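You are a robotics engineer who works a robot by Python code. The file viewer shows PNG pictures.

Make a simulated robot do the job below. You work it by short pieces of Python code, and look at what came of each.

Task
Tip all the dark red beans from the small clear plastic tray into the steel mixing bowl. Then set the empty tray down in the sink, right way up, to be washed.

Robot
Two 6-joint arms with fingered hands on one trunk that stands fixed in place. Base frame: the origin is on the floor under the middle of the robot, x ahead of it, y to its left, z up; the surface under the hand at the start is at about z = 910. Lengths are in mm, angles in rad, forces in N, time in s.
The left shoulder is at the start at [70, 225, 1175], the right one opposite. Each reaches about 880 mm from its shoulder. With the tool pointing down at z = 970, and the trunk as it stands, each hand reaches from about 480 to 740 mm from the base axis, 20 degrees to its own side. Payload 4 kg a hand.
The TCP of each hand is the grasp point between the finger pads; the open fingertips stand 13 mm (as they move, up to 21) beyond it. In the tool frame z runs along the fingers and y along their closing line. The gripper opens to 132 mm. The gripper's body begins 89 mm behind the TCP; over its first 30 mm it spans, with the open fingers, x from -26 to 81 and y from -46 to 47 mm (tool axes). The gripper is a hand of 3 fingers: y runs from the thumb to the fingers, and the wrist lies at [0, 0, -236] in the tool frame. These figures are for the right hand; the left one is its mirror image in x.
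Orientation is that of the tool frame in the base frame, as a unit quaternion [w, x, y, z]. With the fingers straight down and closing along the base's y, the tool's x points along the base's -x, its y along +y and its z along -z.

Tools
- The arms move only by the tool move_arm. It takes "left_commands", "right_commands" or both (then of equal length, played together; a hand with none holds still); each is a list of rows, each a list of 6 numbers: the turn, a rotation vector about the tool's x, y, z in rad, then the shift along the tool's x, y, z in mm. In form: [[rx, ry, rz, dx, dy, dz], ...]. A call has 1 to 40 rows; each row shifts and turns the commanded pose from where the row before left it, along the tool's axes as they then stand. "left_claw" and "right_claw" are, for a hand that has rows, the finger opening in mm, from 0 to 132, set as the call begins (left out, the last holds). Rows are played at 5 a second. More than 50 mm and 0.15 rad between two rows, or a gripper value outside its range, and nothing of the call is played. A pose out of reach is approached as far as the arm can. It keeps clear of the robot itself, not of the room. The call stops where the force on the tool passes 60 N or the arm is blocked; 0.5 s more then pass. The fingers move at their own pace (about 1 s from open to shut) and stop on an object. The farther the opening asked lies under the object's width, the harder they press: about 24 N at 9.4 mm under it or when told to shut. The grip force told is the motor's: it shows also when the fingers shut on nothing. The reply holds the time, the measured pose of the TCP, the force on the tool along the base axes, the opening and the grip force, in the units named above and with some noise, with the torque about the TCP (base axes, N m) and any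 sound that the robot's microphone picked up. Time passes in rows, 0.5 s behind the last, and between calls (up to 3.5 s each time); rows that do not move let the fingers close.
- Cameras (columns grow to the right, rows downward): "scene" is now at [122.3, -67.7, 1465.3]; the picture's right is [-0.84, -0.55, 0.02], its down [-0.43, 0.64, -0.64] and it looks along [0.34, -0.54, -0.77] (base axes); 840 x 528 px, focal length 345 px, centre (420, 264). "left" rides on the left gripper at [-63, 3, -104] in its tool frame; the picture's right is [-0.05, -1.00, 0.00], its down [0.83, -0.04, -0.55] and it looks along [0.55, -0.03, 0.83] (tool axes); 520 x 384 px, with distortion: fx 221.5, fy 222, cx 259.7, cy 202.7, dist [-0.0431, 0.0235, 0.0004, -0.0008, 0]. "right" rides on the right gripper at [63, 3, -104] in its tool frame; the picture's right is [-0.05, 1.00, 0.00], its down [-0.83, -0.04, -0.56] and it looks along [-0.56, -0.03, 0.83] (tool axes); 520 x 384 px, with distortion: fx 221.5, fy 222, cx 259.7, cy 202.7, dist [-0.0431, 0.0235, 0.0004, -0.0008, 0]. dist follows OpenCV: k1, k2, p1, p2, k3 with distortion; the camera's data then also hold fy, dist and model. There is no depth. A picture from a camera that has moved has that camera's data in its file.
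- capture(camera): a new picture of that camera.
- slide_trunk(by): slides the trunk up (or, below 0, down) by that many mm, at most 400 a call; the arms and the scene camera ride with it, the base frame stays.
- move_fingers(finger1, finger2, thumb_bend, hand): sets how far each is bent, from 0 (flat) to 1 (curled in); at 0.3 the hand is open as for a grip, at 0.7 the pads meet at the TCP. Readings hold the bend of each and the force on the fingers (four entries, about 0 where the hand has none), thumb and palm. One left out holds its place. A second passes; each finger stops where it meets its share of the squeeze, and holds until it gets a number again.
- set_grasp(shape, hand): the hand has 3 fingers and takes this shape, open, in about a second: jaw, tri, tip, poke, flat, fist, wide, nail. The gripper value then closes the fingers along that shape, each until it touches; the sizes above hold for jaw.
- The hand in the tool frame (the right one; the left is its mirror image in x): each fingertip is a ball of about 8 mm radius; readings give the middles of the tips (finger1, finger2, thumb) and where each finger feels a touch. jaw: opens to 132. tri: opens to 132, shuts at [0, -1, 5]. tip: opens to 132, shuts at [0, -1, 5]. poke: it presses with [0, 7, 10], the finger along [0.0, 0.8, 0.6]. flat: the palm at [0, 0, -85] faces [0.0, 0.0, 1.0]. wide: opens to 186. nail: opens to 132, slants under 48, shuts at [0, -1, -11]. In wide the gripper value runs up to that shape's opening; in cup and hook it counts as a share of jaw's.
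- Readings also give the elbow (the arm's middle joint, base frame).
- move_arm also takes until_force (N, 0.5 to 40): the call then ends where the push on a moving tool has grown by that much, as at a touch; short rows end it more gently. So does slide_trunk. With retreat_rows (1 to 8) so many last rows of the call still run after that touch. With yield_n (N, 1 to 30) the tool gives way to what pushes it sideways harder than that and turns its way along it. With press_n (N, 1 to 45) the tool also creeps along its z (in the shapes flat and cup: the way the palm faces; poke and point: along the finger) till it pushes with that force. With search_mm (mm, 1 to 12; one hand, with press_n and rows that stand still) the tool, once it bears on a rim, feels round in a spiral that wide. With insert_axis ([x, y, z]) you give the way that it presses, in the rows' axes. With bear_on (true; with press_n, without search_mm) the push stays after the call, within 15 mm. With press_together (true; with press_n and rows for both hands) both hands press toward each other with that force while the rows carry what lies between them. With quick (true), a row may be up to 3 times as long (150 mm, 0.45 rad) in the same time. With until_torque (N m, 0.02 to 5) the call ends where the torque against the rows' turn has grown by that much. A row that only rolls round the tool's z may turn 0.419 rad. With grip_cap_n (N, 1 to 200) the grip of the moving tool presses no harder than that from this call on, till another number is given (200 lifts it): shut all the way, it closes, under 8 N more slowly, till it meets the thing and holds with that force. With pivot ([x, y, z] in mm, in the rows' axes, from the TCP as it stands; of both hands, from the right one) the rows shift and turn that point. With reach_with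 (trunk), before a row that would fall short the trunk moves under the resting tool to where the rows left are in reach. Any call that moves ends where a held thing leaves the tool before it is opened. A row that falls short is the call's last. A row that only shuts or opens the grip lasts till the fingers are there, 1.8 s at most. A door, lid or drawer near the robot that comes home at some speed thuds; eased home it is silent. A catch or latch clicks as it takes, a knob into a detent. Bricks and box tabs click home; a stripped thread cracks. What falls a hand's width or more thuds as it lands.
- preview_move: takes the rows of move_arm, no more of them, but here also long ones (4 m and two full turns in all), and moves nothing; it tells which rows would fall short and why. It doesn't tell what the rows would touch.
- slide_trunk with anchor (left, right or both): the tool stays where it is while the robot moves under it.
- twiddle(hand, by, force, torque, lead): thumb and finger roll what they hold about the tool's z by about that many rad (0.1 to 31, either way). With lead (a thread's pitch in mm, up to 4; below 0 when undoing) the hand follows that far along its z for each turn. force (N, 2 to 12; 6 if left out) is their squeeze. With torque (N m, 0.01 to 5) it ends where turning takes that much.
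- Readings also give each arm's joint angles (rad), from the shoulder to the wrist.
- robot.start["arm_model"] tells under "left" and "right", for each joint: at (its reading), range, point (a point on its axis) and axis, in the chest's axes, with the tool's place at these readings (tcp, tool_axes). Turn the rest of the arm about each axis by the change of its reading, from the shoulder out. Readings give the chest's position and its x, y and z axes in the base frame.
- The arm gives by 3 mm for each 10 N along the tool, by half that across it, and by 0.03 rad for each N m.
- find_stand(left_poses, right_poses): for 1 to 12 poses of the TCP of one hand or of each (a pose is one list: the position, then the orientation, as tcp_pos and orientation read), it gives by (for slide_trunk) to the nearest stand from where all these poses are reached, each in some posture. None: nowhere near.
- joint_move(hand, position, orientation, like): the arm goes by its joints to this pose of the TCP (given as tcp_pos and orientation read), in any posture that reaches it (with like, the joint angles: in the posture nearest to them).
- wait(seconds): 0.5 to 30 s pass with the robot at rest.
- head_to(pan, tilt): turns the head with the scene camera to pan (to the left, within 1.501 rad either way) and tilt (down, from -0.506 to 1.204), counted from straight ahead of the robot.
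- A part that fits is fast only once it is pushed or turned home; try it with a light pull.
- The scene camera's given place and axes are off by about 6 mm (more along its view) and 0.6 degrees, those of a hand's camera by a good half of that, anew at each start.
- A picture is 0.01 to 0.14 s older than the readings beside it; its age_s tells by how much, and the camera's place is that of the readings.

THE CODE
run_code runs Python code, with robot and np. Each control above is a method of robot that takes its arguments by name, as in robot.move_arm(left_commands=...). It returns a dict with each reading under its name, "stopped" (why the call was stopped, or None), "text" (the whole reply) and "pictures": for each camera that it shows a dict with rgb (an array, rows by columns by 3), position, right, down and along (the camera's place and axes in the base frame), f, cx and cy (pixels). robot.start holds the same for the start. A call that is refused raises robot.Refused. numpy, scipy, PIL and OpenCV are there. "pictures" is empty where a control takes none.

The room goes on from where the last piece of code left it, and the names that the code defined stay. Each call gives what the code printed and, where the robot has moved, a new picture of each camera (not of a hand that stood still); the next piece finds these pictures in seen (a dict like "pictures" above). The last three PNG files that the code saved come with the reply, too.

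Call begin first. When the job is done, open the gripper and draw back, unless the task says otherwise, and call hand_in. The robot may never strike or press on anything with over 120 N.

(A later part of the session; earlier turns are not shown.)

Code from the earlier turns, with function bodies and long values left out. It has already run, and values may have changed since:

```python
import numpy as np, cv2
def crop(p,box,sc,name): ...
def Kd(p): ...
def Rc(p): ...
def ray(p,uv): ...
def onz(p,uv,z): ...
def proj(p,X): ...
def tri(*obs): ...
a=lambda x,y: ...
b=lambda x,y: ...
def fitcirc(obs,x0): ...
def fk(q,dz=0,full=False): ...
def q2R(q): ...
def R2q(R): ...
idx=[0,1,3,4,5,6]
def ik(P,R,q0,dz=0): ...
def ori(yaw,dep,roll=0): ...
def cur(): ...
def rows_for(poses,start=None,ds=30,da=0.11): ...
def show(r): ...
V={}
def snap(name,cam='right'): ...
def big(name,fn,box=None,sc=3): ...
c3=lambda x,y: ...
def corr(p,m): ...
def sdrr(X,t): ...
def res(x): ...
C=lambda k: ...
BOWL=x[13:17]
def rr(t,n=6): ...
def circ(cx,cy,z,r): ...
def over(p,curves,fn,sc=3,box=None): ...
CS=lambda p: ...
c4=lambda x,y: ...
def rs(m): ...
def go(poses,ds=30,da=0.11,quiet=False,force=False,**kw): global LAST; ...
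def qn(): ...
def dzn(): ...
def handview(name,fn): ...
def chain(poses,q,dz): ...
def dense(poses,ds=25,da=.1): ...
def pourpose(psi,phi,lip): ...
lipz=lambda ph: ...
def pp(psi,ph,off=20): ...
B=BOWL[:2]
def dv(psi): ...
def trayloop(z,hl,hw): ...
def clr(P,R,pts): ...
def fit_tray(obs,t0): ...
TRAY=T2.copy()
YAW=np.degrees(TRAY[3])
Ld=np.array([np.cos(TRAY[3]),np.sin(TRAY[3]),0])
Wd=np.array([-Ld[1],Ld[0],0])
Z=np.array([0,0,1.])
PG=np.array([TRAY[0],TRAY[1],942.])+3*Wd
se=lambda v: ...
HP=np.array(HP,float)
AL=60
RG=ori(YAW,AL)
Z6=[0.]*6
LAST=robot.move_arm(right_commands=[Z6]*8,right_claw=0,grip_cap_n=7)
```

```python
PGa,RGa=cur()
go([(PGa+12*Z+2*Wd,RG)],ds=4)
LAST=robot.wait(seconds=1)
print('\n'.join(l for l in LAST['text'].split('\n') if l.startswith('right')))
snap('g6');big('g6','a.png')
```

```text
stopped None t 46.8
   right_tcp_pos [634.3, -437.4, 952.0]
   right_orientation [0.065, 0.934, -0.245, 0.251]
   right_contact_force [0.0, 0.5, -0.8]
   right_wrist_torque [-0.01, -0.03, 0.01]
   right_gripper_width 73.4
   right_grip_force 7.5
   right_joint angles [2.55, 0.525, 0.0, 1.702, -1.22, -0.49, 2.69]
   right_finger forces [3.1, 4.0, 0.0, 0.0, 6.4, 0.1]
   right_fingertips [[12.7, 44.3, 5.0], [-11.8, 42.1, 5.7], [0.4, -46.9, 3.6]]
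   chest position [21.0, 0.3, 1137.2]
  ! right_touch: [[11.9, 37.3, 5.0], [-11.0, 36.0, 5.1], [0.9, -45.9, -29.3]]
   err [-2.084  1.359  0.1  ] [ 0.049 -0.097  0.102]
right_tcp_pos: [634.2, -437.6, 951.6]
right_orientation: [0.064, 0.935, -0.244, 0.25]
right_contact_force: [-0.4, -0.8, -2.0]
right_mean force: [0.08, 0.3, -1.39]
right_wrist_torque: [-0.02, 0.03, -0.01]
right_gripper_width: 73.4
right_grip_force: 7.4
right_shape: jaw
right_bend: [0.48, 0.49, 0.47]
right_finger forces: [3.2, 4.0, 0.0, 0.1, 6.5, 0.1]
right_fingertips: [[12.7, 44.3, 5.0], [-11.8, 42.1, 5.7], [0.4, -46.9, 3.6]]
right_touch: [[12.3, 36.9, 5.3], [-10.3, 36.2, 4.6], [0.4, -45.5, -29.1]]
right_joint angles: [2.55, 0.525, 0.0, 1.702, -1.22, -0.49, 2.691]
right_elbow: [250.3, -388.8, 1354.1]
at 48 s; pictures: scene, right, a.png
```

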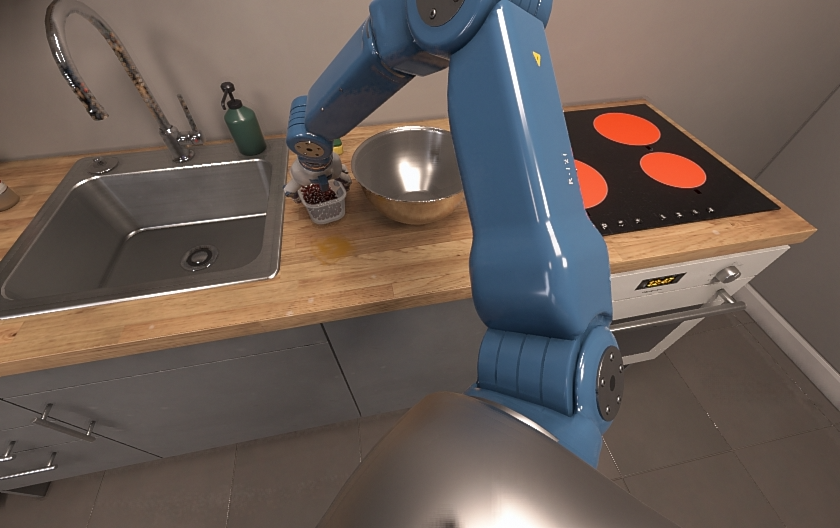

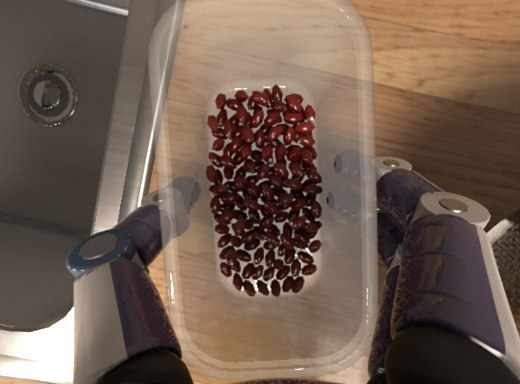

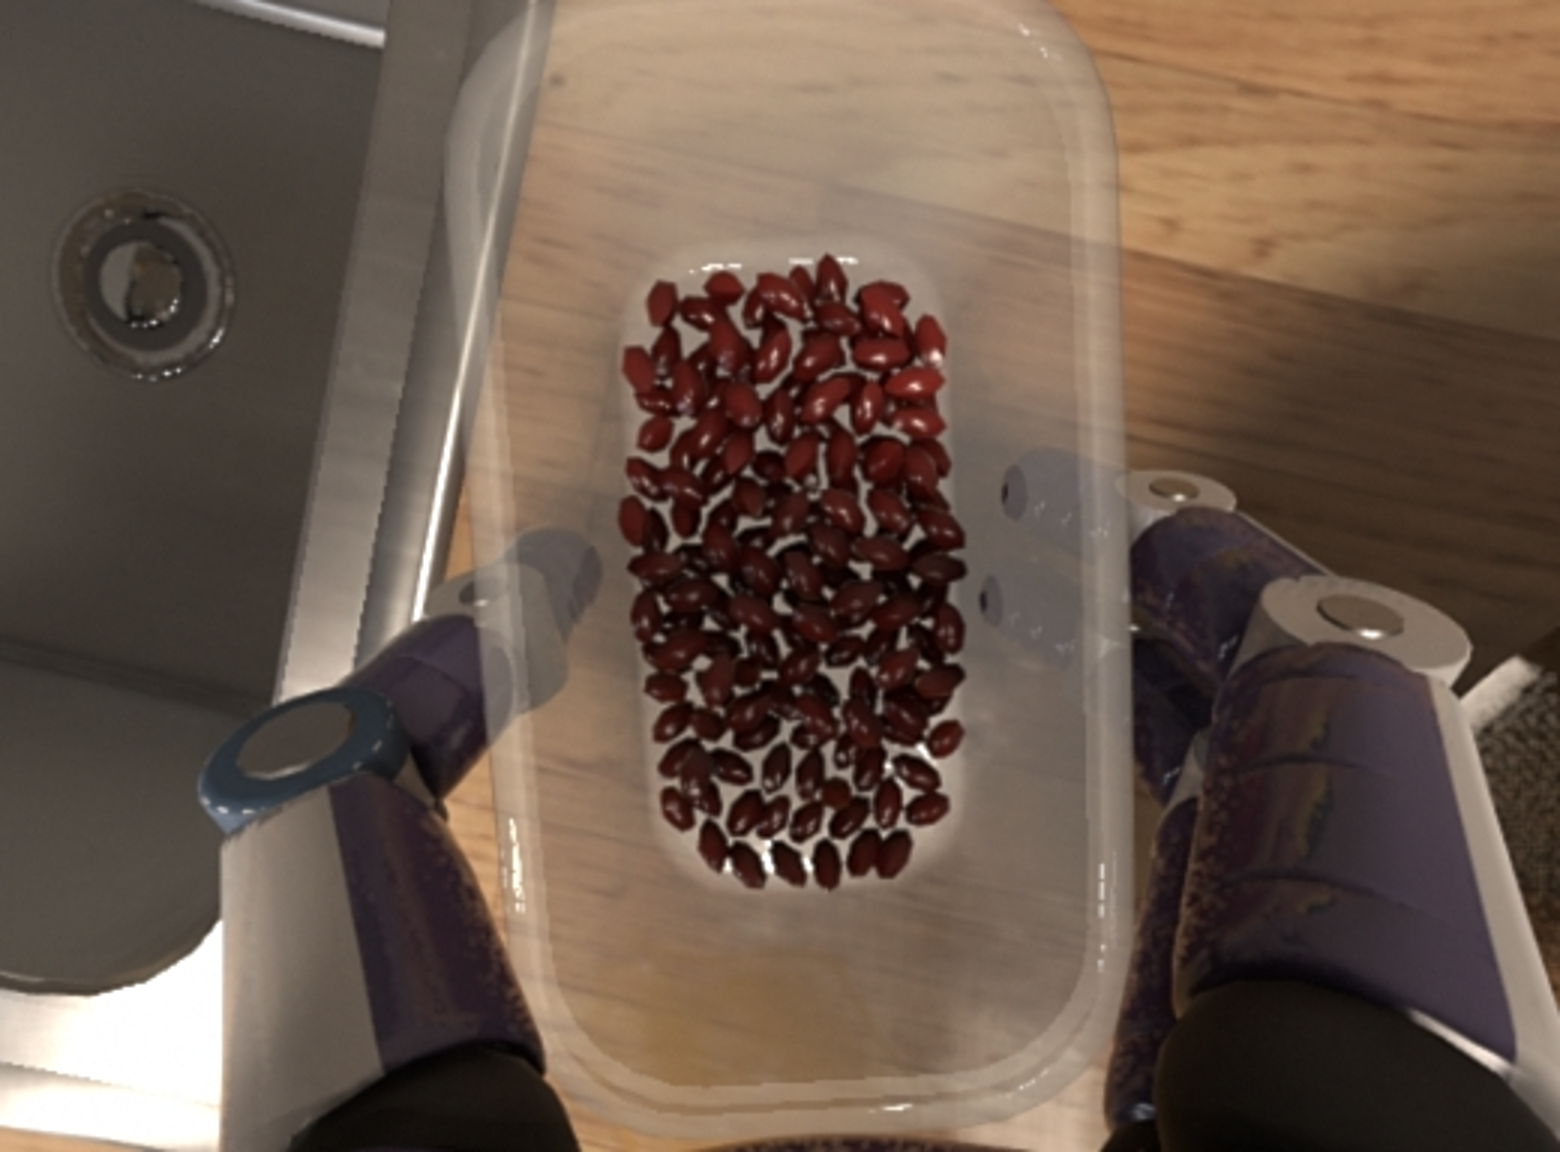

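```python
TC=TRAY.copy();TC[:2]+=3.5*Wd[:2]
LIP=RGa.T@(TC[:3]+80*Ld-PGa);print('lip',LIP)
def trayloop(z,hl,hw): 
    t=TC.copy();t[2]=z;t[4]=hl;t[5]=hw;return np.array([p for p,_ in dense([(p,np.eye(3)) for p in np.vstack([rr(t,4),rr(t,4)[:1]])],ds=10)])
tp=np.vstack([trayloop(968,80,44),trayloop(954,76,40),trayloop(940,75,39),trayloop(925,73,38),trayloop(910,72,36)]);TT=(tp-PGa)@RGa
RIMT=(rr(TC)-PGa)@RGa
go([(PGa+18*Z+25*Wd+25*Ld,RG),(PGa+25*Z+35*Wd+55*Ld,RG)],ds=7,grip_cap_n=13)
print([round(clr(cur()[0]+h*Z,RG,np.vstack([HP,TT]))) for h in range(0,160,20)])
LAST=robot.slide_trunk(by=155);show(LAST)
snap('g7');P,R=cur();over(C('g7'),[P+RIMT@R.T,circ(*BOWL)],'a.png')
PSI=68
KEY=[cur(),
 (np.array([620,-470,1125.]),ori(-5,AL+10)),
 pourpose(35,24,[590,-495,1125]),
 pourpose(PSI,35,[520,-505,1100]),
 pourpose(PSI,55,np.r_[B+[15,15],1060]),
 pourpose(PSI,70,np.r_[B-15*dv(PSI),1030]),
 pourpose(PSI,90,np.r_[B-22*dv(PSI),1022]),
 pourpose(PSI,105,np.r_[B-25*dv(PSI),1038]),
 pourpose(PSI,125,np.r_[B-25*dv(PSI),1072])]
D=dense(KEY);Q,E=chain(D,qn(),dzn())
for (P,R),q,e in zip(D,Q,E): print(P.round(),q[idx].round(2),round(e,1),'tray',round(clr(P,R,TT)),'hand',round(clr(P,R,HP)))
```

```text
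lip [82.016 -0.005 14.781]
stopped None t 50.6
   right_tcp_pos [701.0, -438.8, 965.1]
   right_orientation [0.067, 0.933, -0.248, 0.251]
   right_contact_force [0.0, -0.3, -1.2]
   right_wrist_torque [0.0, 0.01, 0.01]
   right_gripper_width 71.1
   right_grip_force 13.8
   right_joint angles [2.382, 0.387, 0.0, 1.389, -0.777, -0.522, 2.342]
   right_finger forces [6.8, 7.1, 0.1, 0.1, 13.2, 0.0]
   right_fingertips [[11.6, 42.5, 4.5], [-12.7, 42.3, 5.0], [0.1, -45.7, 4.3]]
   chest position [21.1, 0.2, 1137.2]
  ! right_touch: [[12.1, 37.9, 5.4], [-11.7, 36.1, 4.9], [-0.6, -39.5, 4.2]]
   err [ 0.497 -1.708  0.2  ] [-0.087 -0.092 -0.305]
[64, 58, 55, 58, 63, 71, 80, 89]
stopped None t 53.0
   right_tcp_pos [700.6, -439.1, 1118.3]
   right_orientation [0.067, 0.933, -0.248, 0.251]
   right_contact_force [-0.1, 0.7, -1.5]
   right_wrist_torque [-0.01, 0.01, -0.01]
   right_gripper_width 71.1
   right_grip_force 12.3
   right_joint angles [2.398, 0.391, 0.0, 1.403, -0.785, -0.524, 2.347]
   right_finger forces [6.9, 7.1, 0.0, 0.0, 13.1, 0.0]
   right_fingertips [[11.6, 42.5, 4.5], [-12.7, 42.3, 5.0], [0.1, -45.7, 4.3]]
   chest position [25.7, -0.4, 1289.7]
  ! right_touch: [[12.0, 36.5, 5.3], [-11.2, 36.9, 4.8], [-0.2, -39.4, 4.3]]
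[ 701. -439. 1118.] [ 2.39  0.4   1.4  -0.79 -0.52  2.35] 0.0 tray 96 hand 97
[ 684. -445. 1120.] [ 2.44  0.46  1.44 -0.76 -0.53  2.2 ] 0.0 tray 82 hand 89
[ 668. -451. 1121.] [ 2.48  0.52  1.47 -0.74 -0.56  2.04] 0.0 tray 73 hand 83
[ 652. -458. 1122.] [ 2.52  0.58  1.49 -0.71 -0.6   1.89] 0.0 tray 68 hand 78
[ 636. -464. 1124.] [ 2.56  0.64  1.5  -0.7  -0.65  1.75] 0.0 tray 68 hand 76
[ 620. -470. 1125.] [ 2.6   0.7   1.5  -0.69 -0.71  1.62] 0.0 tray 67 hand 75
[ 608. -479. 1126.] [ 2.62  0.74  1.49 -0.7  -0.77  1.5 ] 0.0 tray 66 hand 77
[ 595. -488. 1127.] [ 2.64  0.78  1.48 -0.7  -0.83  1.39] 0.0 tray 65 hand 79
[ 583. -497. 1127.] [ 2.66  0.81  1.47 -0.71 -0.89  1.28] 0.0 tray 63 hand 81
[ 571. -506. 1128.] [ 2.67  0.84  1.45 -0.73 -0.95  1.17] 0.0 tray 60 hand 82
[ 559. -515. 1129.] [ 2.69  0.87  1.43 -0.74 -1.01  1.07] 0.0 tray 55 hand 82
[ 546. -525. 1130.] [ 2.7   0.9   1.41 -0.76 -1.07  0.97] 0.0 tray 47 hand 87
[ 534. -534. 1130.] [ 2.71  0.92  1.4  -0.78 -1.12  0.87] 0.0 tray 43 hand 88
[ 522. -543. 1131.] [ 2.73  0.94  1.38 -0.8  -1.18  0.77] 0.0 tray 44 hand 89
[ 517. -548. 1130.] [ 2.72  0.94  1.37 -0.82 -1.2   0.69] 0.0 tray 43 hand 88
[ 513. -553. 1128.] [ 2.72  0.94  1.37 -0.84 -1.21  0.61] 0.0 tray 44 hand 87
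[ 508. -558. 1127.] [ 2.71  0.95  1.37 -0.87 -1.22  0.54] 0.0 tray 45 hand 86
[ 504. -564. 1126.] [ 2.71  0.95  1.37 -0.89 -1.24  0.46] 0.0 tray 47 hand 84
[ 499. -569. 1125.] [ 2.72  0.95  1.37 -0.93 -1.25  0.39] 0.0 tray 51 hand 82
[ 494. -574. 1123.] [ 2.72  0.96  1.38 -0.96 -1.26  0.32] 0.0 tray 55 hand 81
[ 490. -580. 1122.] [ 2.73  0.97  1.39 -1.   -1.27  0.26] 0.0 tray 58 hand 79
[ 480. -585. 1118.] [ 2.75  0.98  1.45 -1.12 -1.28  0.34] 0.0 tray 64 hand 76
[ 469. -591. 1115.] [ 2.76  0.99  1.51 -1.23 -1.3   0.41] 0.0 tray 67 hand 73
[ 459. -596. 1112.] [ 2.77  1.    1.56 -1.33 -1.33  0.48] 0.0 tray 66 hand 71
[ 449. -602. 1108.] [ 2.77  1.01  1.62 -1.43 -1.36  0.55] 0.0 tray 61 hand 68
[ 444. -607. 1103.] [ 2.73  0.98  1.64 -1.49 -1.37  0.61] 0.0 tray 53 hand 62
[ 439. -612. 1099.] [ 2.68  0.96  1.67 -1.55 -1.38  0.68] 0.0 tray 45 hand 57
[ 434. -617. 1094.] [ 2.63  0.93  1.69 -1.61 -1.4   0.74] 0.0 tray 35 hand 50
[ 435. -613. 1096.] [ 2.57  0.86  1.7  -1.61 -1.4   0.81] 0.0 tray 36 hand 52
[ 437. -609. 1097.] [ 2.5   0.78  1.71 -1.61 -1.41  0.87] 0.0 tray 36 hand 53
[ 439. -605. 1099.] [ 2.44  0.71  1.71 -1.61 -1.43  0.93] 0.0 tray 37 hand 55
[ 440. -600. 1100.] [ 2.38  0.65  1.7  -1.6  -1.45  0.98] 0.0 tray 37 hand 57
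[ 443. -595. 1107.] [ 2.33  0.58  1.69 -1.6  -1.49  1.02] 0.0 tray 40 hand 54
[ 445. -589. 1114.] [ 2.28  0.53  1.68 -1.59 -1.53  1.05] 0.0 tray 45 hand 47
[ 447. -583. 1121.] [ 2.24  0.48  1.67 -1.59 -1.58  1.08] 0.0 tray 51 hand 42
[ 450. -577. 1129.] [ 2.19  0.43  1.65 -1.58 -1.64  1.1 ] 0.0 tray 61 hand 36
[ 453. -570. 1137.] [ 2.15  0.4   1.63 -1.58 -1.7   1.11] 0.0 tray 72 hand 31
[ 455. -563. 1145.] [ 2.11  0.36  1.61 -1.59 -1.76  1.12] 0.0 tray 84 hand 27
[ 458. -557. 1152.] [ 2.07  0.34  1.59 -1.6  -1.82  1.13] 0.0 tray 92 hand 23
at 53 s; pictures: scene, right, left, a.png
```

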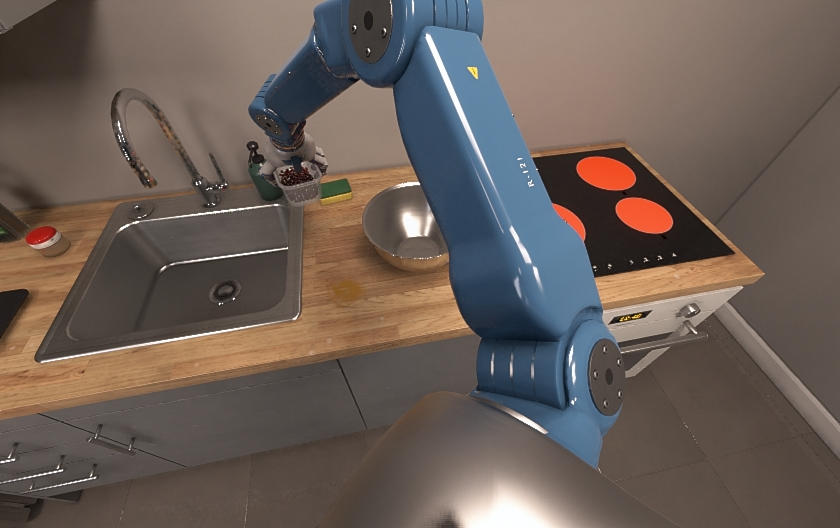

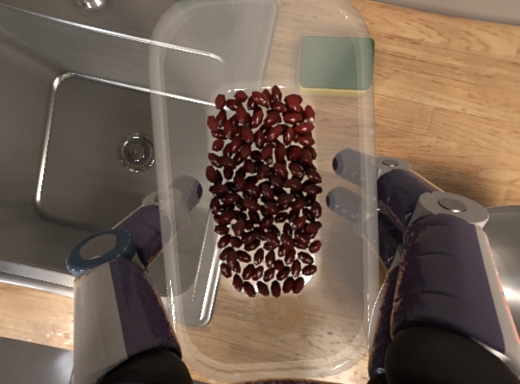

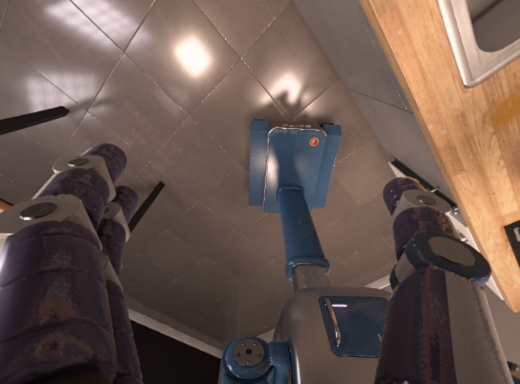

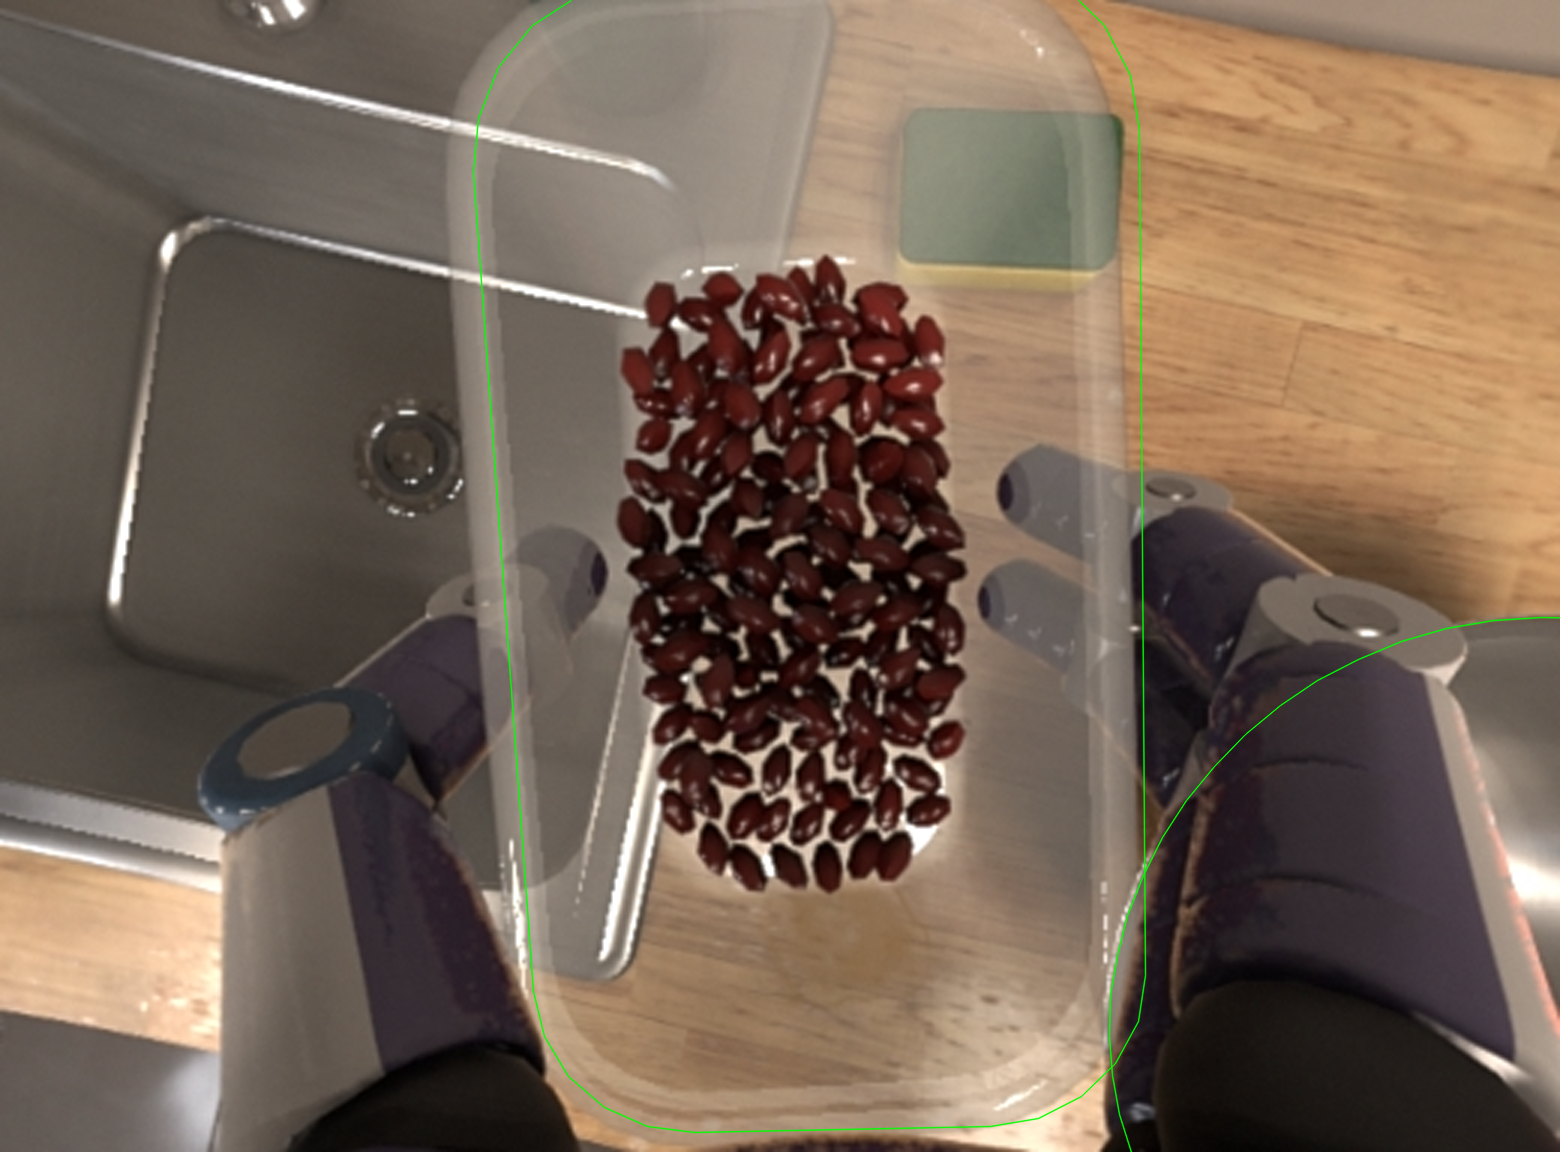

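```python
KEY[2]=pourpose(35,20,[590,-495,1125]);KEY[3]=pourpose(PSI,28,[520,-505,1110])
go(KEY[1:4],ds=12,da=.06)
snap('p0');P,R=cur();over(C('p0'),[circ(*BOWL)],'a.png')
```

```text
stopped None t 60.0
   right_tcp_pos [489.9, -581.8, 1124.5]
   right_orientation [-0.012, 0.828, 0.56, 0.012]
   right_contact_force [0.1, 0.6, -1.8]
   right_wrist_torque [-0.01, -0.03, 0.0]
   right_gripper_width 70.6
   right_grip_force 13.5
   right_joint angles [2.752, 1.023, 0.0, 1.332, -0.916, -1.293, 0.161]
   right_finger forces [7.1, 7.3, 0.0, 0.0, 13.7, 0.1]
   right_fingertips [[11.6, 42.5, 4.5], [-12.7, 42.3, 5.0], [0.1, -45.7, 4.3]]
   chest position [25.1, -0.1, 1287.9]
  ! right_touch: [[12.2, 36.3, 4.2], [-11.0, 36.0, 5.1], [0.0, -39.9, 4.6]]
   err [ 0.793 -0.322  2.591] [0.054 0.376 0.15 ]
at 60 s; pictures: scene, right, a.png
```

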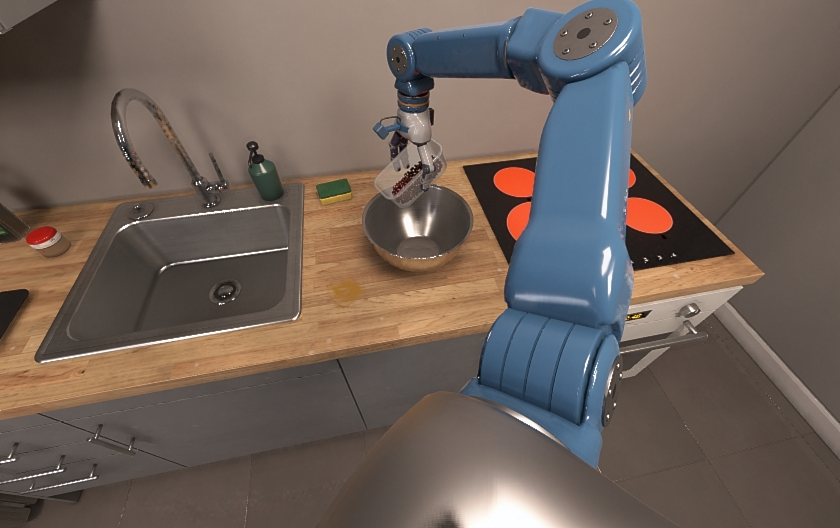

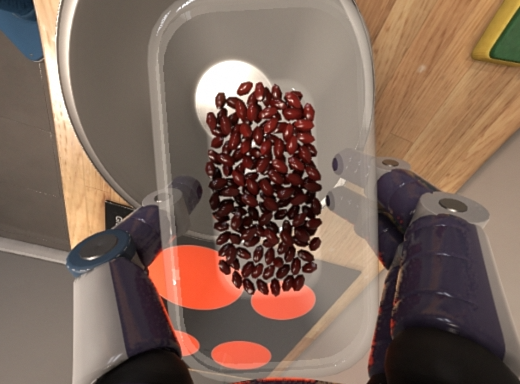

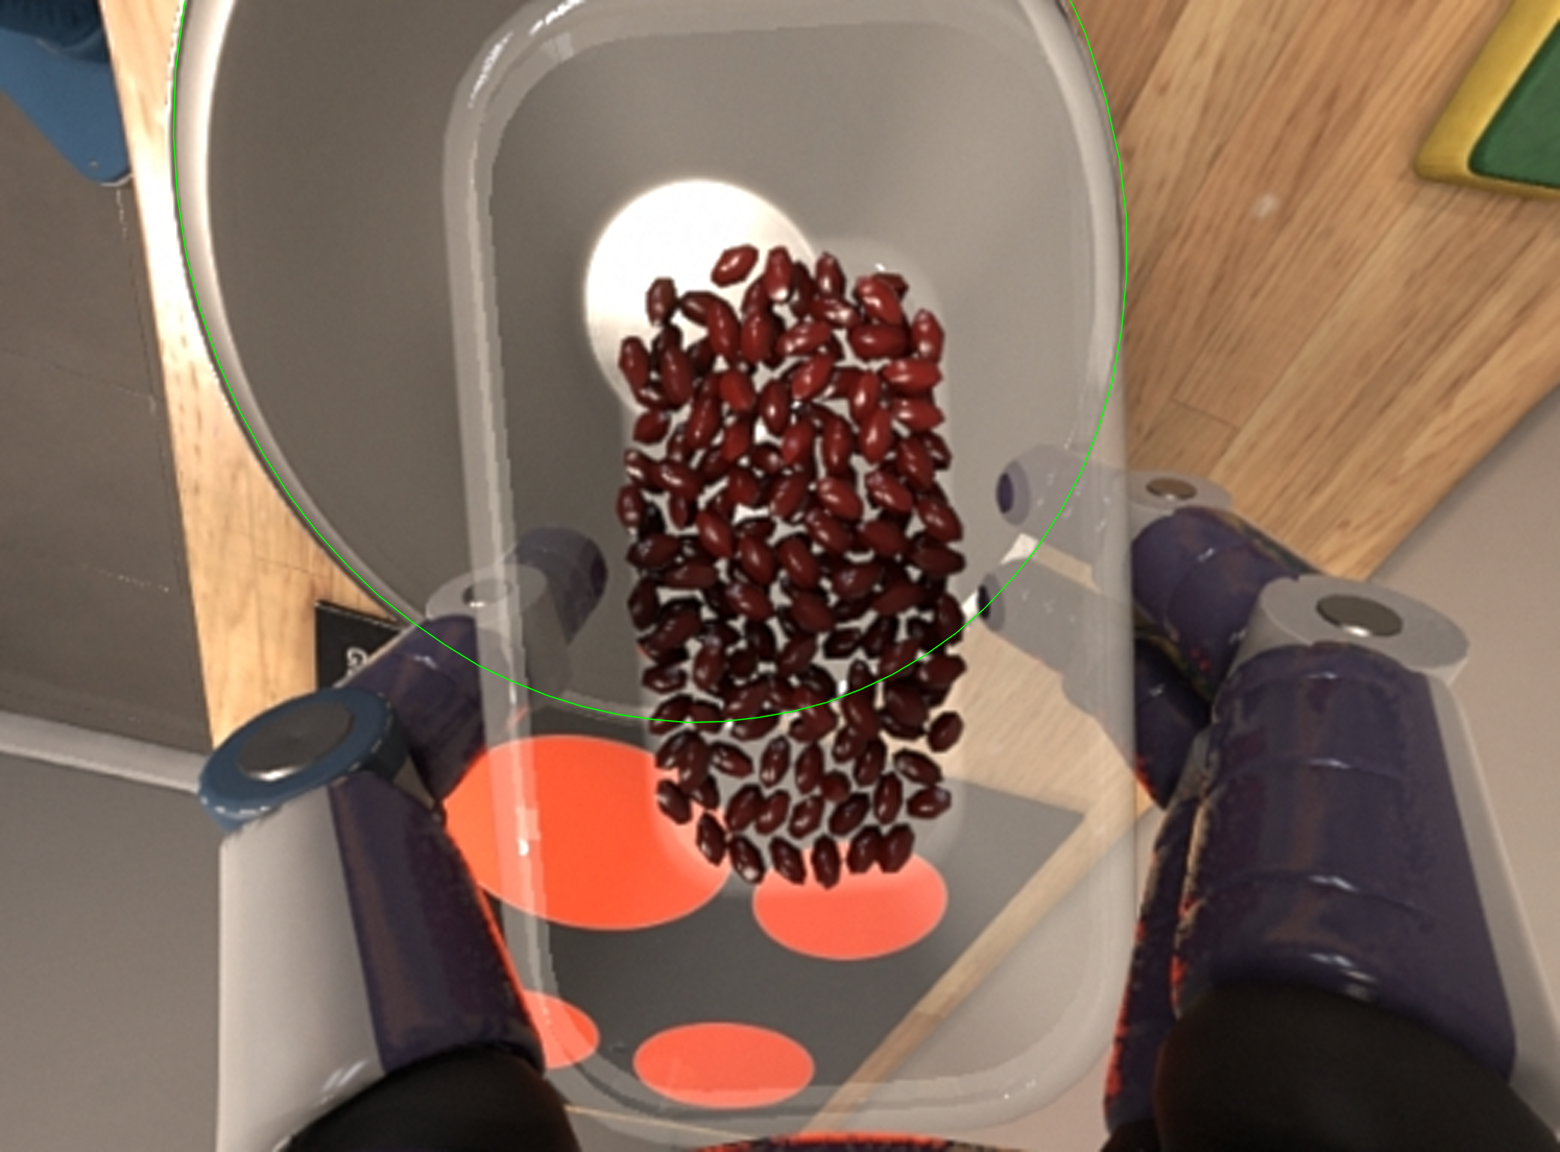

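```python
K2=[pourpose(PSI,38,np.r_[B+[25,22],1088]),pourpose(PSI,52,np.r_[B+[8,3],1052]),pourpose(PSI,66,np.r_[B-12*dv(PSI),1022])]
D=dense([cur()]+K2,ds=15,da=.06);Q,E=chain(D,qn(),dzn())
print([(round(clr(P,R,TT)),round(clr(P,R,HP))) for P,R in D],Q.max(0),E.max())
go(K2,ds=7,da=.035)
snap('p1');P,R=cur();over(C('p1'),[circ(*BOWL)],'a.png')
snap('s6','scene');over(CS(V['s6']),[circ(*BOWL)],'b.png',5,(320,110,520,290))
```

```text
[(61, 81), (67, 80), (70, 78), (68, 76), (64, 72), (60, 68), (56, 64), (51, 60), (47, 56), (44, 53), (41, 50), (38, 47), (35, 45), (32, 42)] [ 2.895  1.151  0.     1.677 -0.906 -1.297  0.701] 5.932108958350464e-12
stopped None t 64.6
   right_tcp_pos [433.5, -617.6, 1079.8]
   right_orientation [0.175, 0.79, 0.53, -0.254]
   right_contact_force [-0.2, 0.4, -2.1]
   right_wrist_torque [-0.02, 0.0, -0.02]
   right_gripper_width 70.6
   right_grip_force 12.9
   right_joint angles [2.656, 0.986, 0.0, 1.684, -1.602, -1.372, 0.719]
   right_finger forces [7.0, 7.3, 0.0, 0.0, 13.8, 0.0]
   right_fingertips [[11.6, 42.5, 4.5], [-12.7, 42.3, 5.0], [0.1, -45.7, 4.3]]
   chest position [25.6, 0.2, 1287.9]
  ! right_touch: [[12.0, 37.4, 4.7], [-10.6, 36.5, 4.6], [-0.3, -40.0, 4.8]]
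   err [ 0.39   0.805 -2.366] [-0.089 -0.413 -0.151]
at 65 s; pictures: scene, right, a.png, b.png
```

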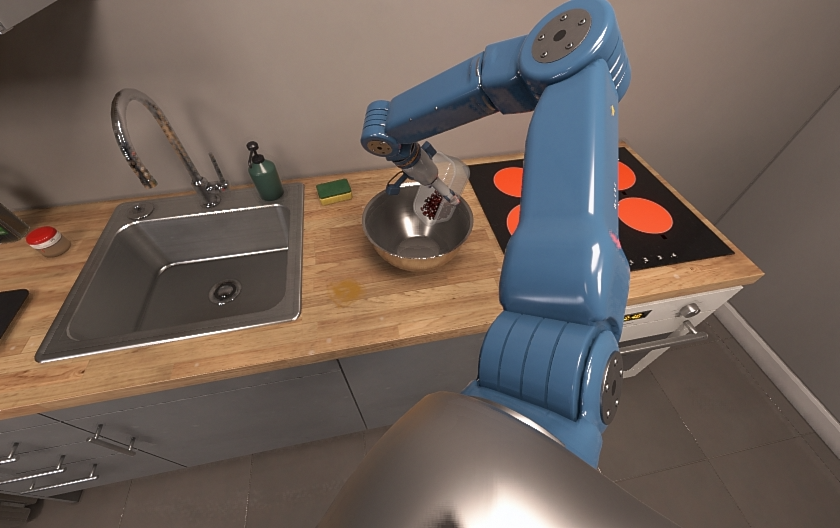

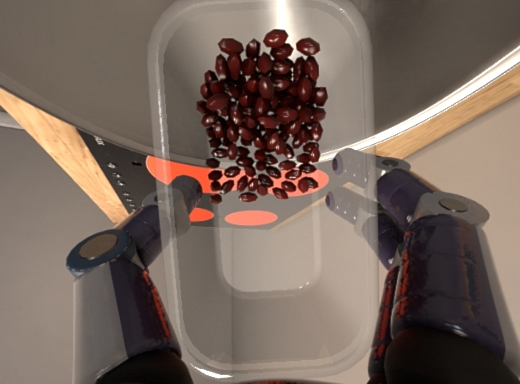

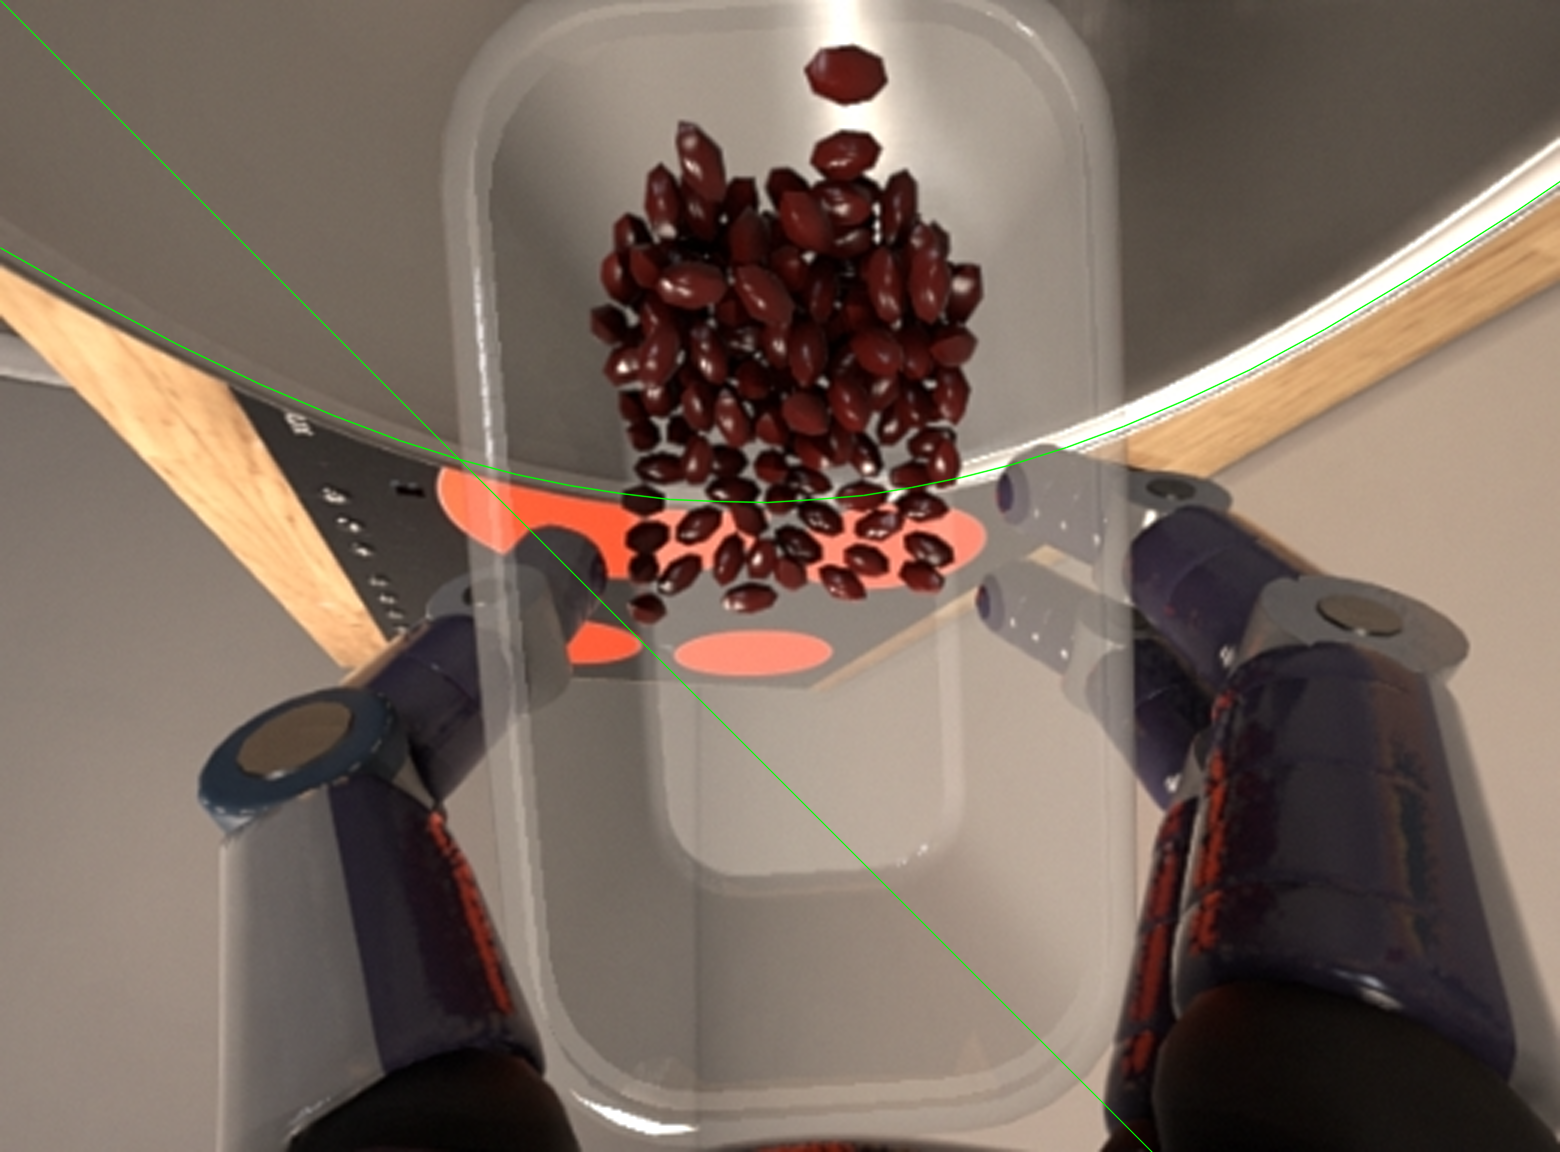

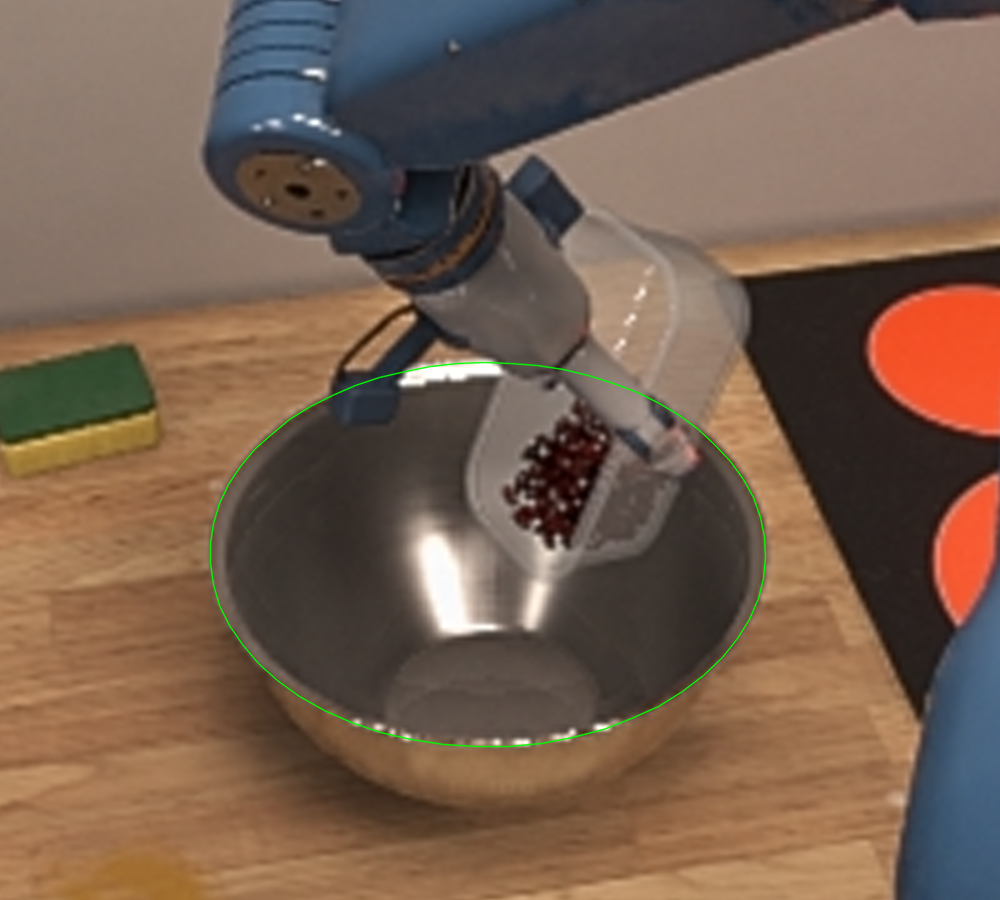

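```python
def lowest(ph,off,mc=17):
    for z in range(1100,990,-2):
        P,R=pourpose(PSI,ph,np.r_[B-off*dv(PSI),z])
        if min(clr(P,R,TT),clr(P,R,HP))<mc: return z+2
    return z
for ph in (75,85,95,105,115,125): print(ph,[lowest(ph,o) for o in (15,25,35,45)])
```

```text
75 [992, 992, 1022, 1044]
85 [992, 992, 992, 1034]
95 [992, 992, 992, 1016]
105 [1016, 1014, 1010, 998]
115 [1040, 1040, 1038, 1032]
125 [1066, 1068, 1066, 1058]
at 65 s; pictures: none, as the robot has not moved
```

```python
pz=lambda ph,off,z:pourpose(PSI,ph,np.r_[B-off*dv(PSI),z])
K3=[pz(76,15,1004),pz(88,22,1000),pz(100,27,1008)]
D=dense([cur()]+K3,ds=15,da=.06);Q,E=chain(D,qn(),dzn())
print([(round(clr(P,R,TT)),round(clr(P,R,HP))) for P,R in D],Q.max(0),E.max())
go(K3,ds=4,da=.018)
snap('p2');big('p2','a.png')
snap('s7','scene');over(CS(V['s7']),[circ(*BOWL)],'b.png',5,(320,110,520,290))
```

```text
[(32, 41), (32, 40), (32, 38), (32, 38), (33, 38), (33, 39), (33, 40), (33, 41), (34, 41), (34, 37), (34, 32), (35, 26)] [ 2.657  0.99   0.     1.698 -1.594 -1.354  1.08 ] 8.397363310156115e-13
stopped None t 72.8
   right_tcp_pos [443.1, -591.5, 1090.4]
   right_orientation [0.324, 0.681, 0.456, -0.473]
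   right_contact_force [-0.5, 0.0, -1.0]
   right_wrist_torque [0.01, 0.0, 0.01]
   right_gripper_width 70.6
   right_grip_force 12.9
   right_joint angles [2.224, 0.524, 0.0, 1.667, -1.593, -1.503, 1.091]
   right_finger forces [7.1, 7.2, 0.0, 0.0, 13.8, 0.0]
   right_fingertips [[11.6, 42.5, 4.5], [-12.7, 42.3, 5.0], [0.1, -45.7, 4.3]]
   chest position [25.2, 0.1, 1287.9]
  ! right_touch: [[12.3, 36.6, 5.1], [-10.9, 35.7, 4.8], [0.5, -39.5, 3.5]]
   err [-0.688  0.478  0.275] [-0.165 -0.546  0.01 ]
at 73 s; pictures: scene, right, a.png, b.png
```

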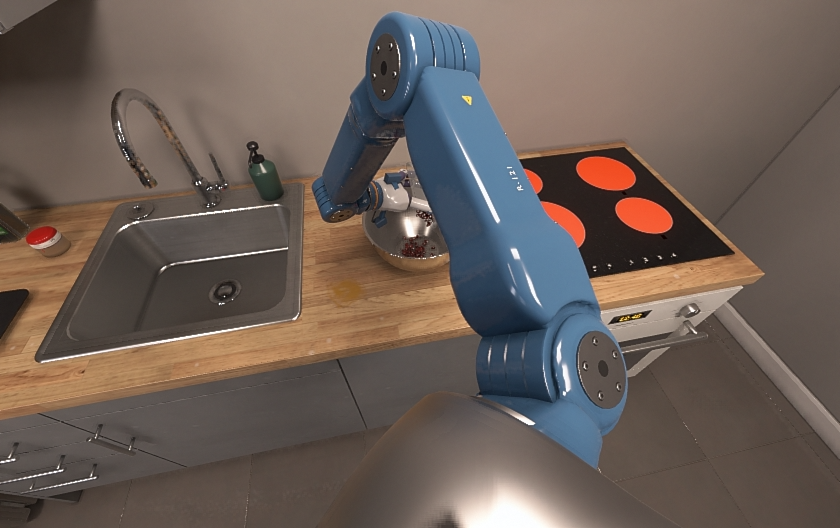

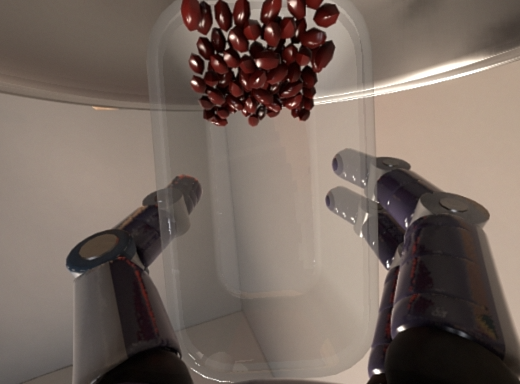

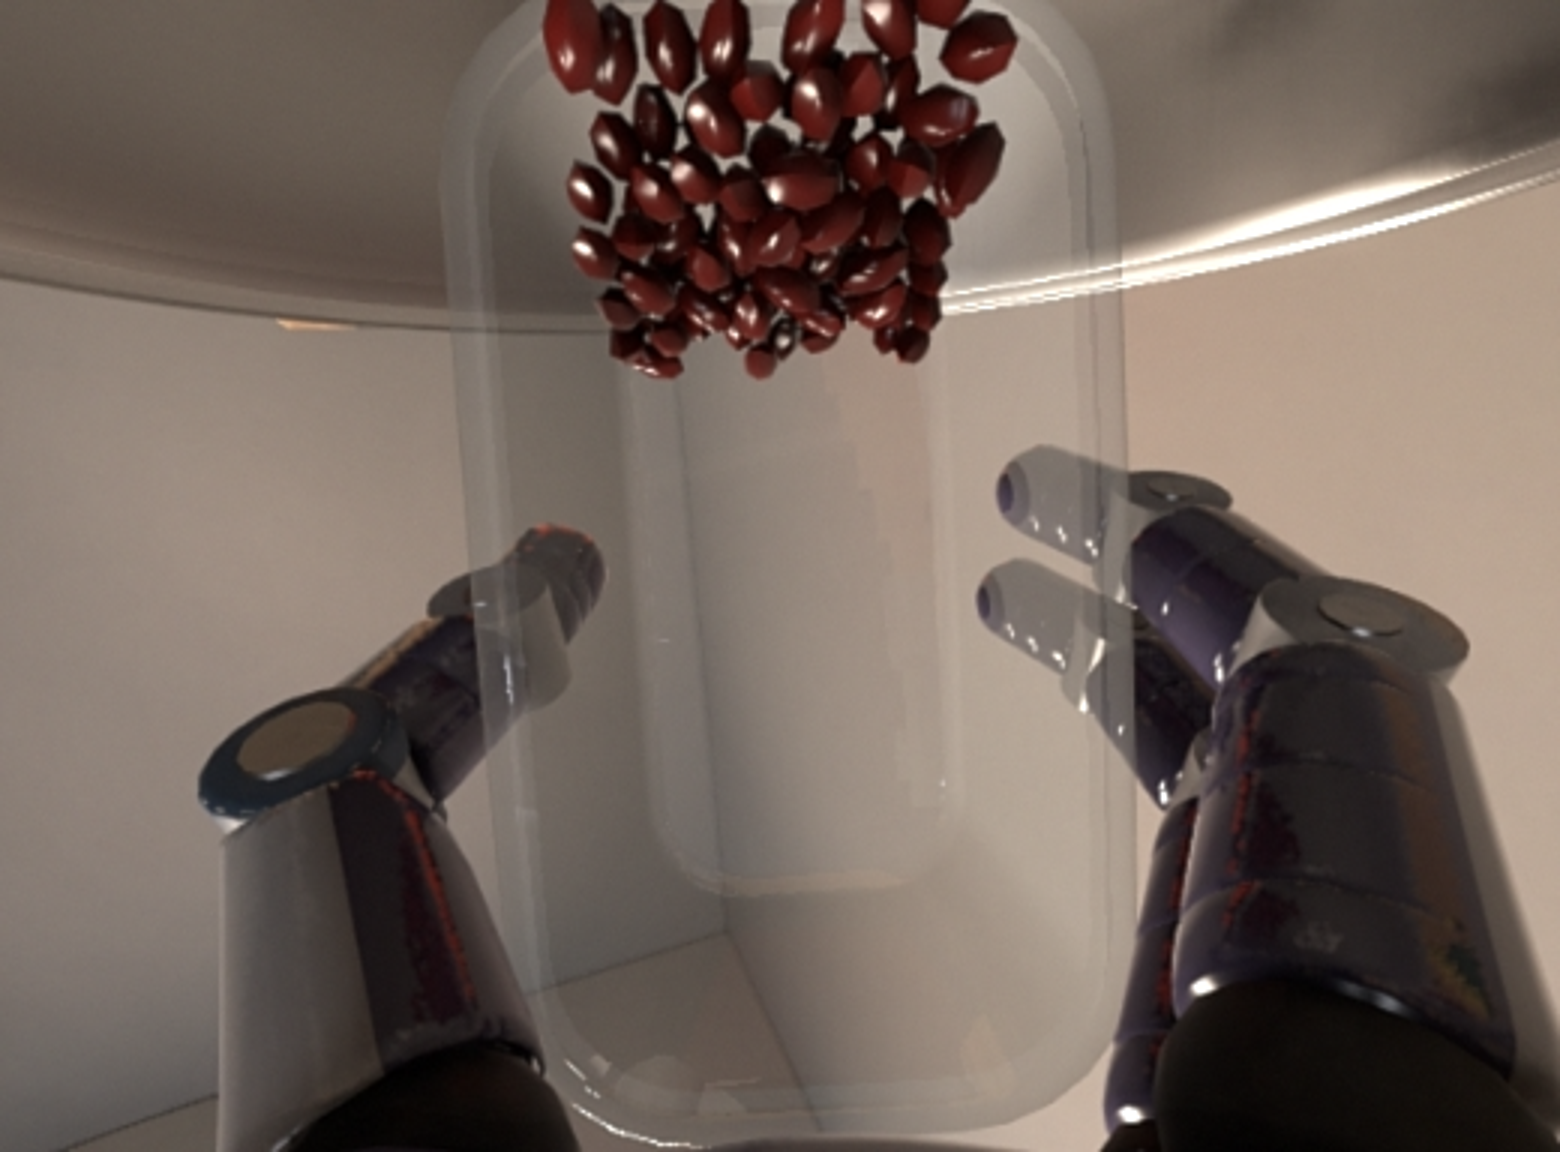

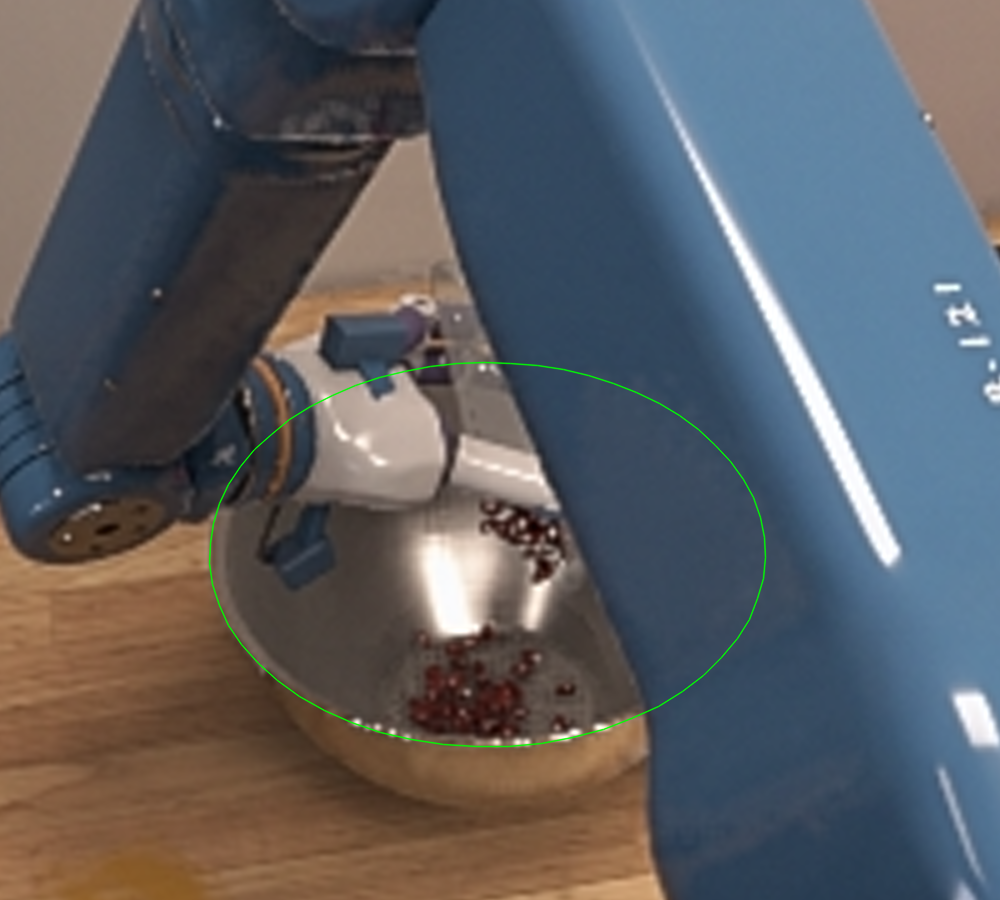

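```python
K4=[pz(105,32,1013),pz(114,35,1035),pz(122,35,1058)]
D=dense([cur()]+K4,ds=8,da=.04);Q,E=chain(D,qn(),dzn())
print([(round(clr(P,R,TT)),round(clr(P,R,HP))) for P,R in D],Q.min(0),E.max())
go(K4,ds=3,da=.014)
LAST=robot.wait(seconds=1.5);show(LAST)
snap('p3');big('p3','a.png')
snap('s8','scene');big('s8','b.png',(320,110,520,290),5)
```

```text
[(35, 27), (35, 24), (34, 22), (34, 19), (37, 18), (40, 18), (45, 17), (50, 17), (56, 17), (63, 18), (69, 18), (76, 19)] [ 2.082  0.38   0.     1.597 -1.618 -1.781  1.093] 5.513951489498935e-13
stopped None t 80.1
   right_tcp_pos [454.0, -571.4, 1140.8]
   right_orientation [-0.4, -0.575, -0.39, 0.598]
   right_contact_force [0.5, 0.0, -0.3]
   right_wrist_torque [0.03, 0.02, 0.0]
   right_gripper_width 70.5
   right_grip_force 12.5
   right_joint angles [2.08, 0.375, 0.0, 1.592, -1.614, -1.78, 1.124]
   right_finger forces [6.9, 7.2, 0.2, 0.0, 13.7, 0.0]
   right_fingertips [[11.6, 42.5, 4.5], [-12.3, 40.8, 5.5], [0.1, -45.7, 4.3]]
   chest position [25.0, 0.1, 1287.9]
  ! right_touch: [[12.7, 37.5, 4.7], [-11.8, 36.0, 5.1], [-0.6, -40.5, 4.3]]
   err [ 1.298 -1.485  1.35 ] [ 0.14   0.341 -0.087]
stopped None t 81.6
   right_tcp_pos [454.1, -571.5, 1140.7]
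   right_orientation [-0.401, -0.575, -0.39, 0.597]
   right_contact_force [0.4, 0.5, -1.7]
   right_wrist_torque [0.0, 0.0, 0.0]
   right_gripper_width 70.5
   right_grip_force 13.1
   right_joint angles [2.08, 0.377, 0.0, 1.592, -1.614, -1.78, 1.124]
   right_finger forces [7.0, 7.3, 0.1, 0.0, 13.8, 0.1]
   right_fingertips [[11.6, 42.5, 4.5], [-12.3, 40.8, 5.5], [0.1, -45.7, 4.3]]
   chest position [25.1, 0.1, 1287.9]
  ! right_touch: [[12.3, 37.2, 5.6], [-10.3, 36.0, 4.9], [0.4, -39.7, 4.5]]
at 82 s; pictures: scene, right, a.png, b.png
```

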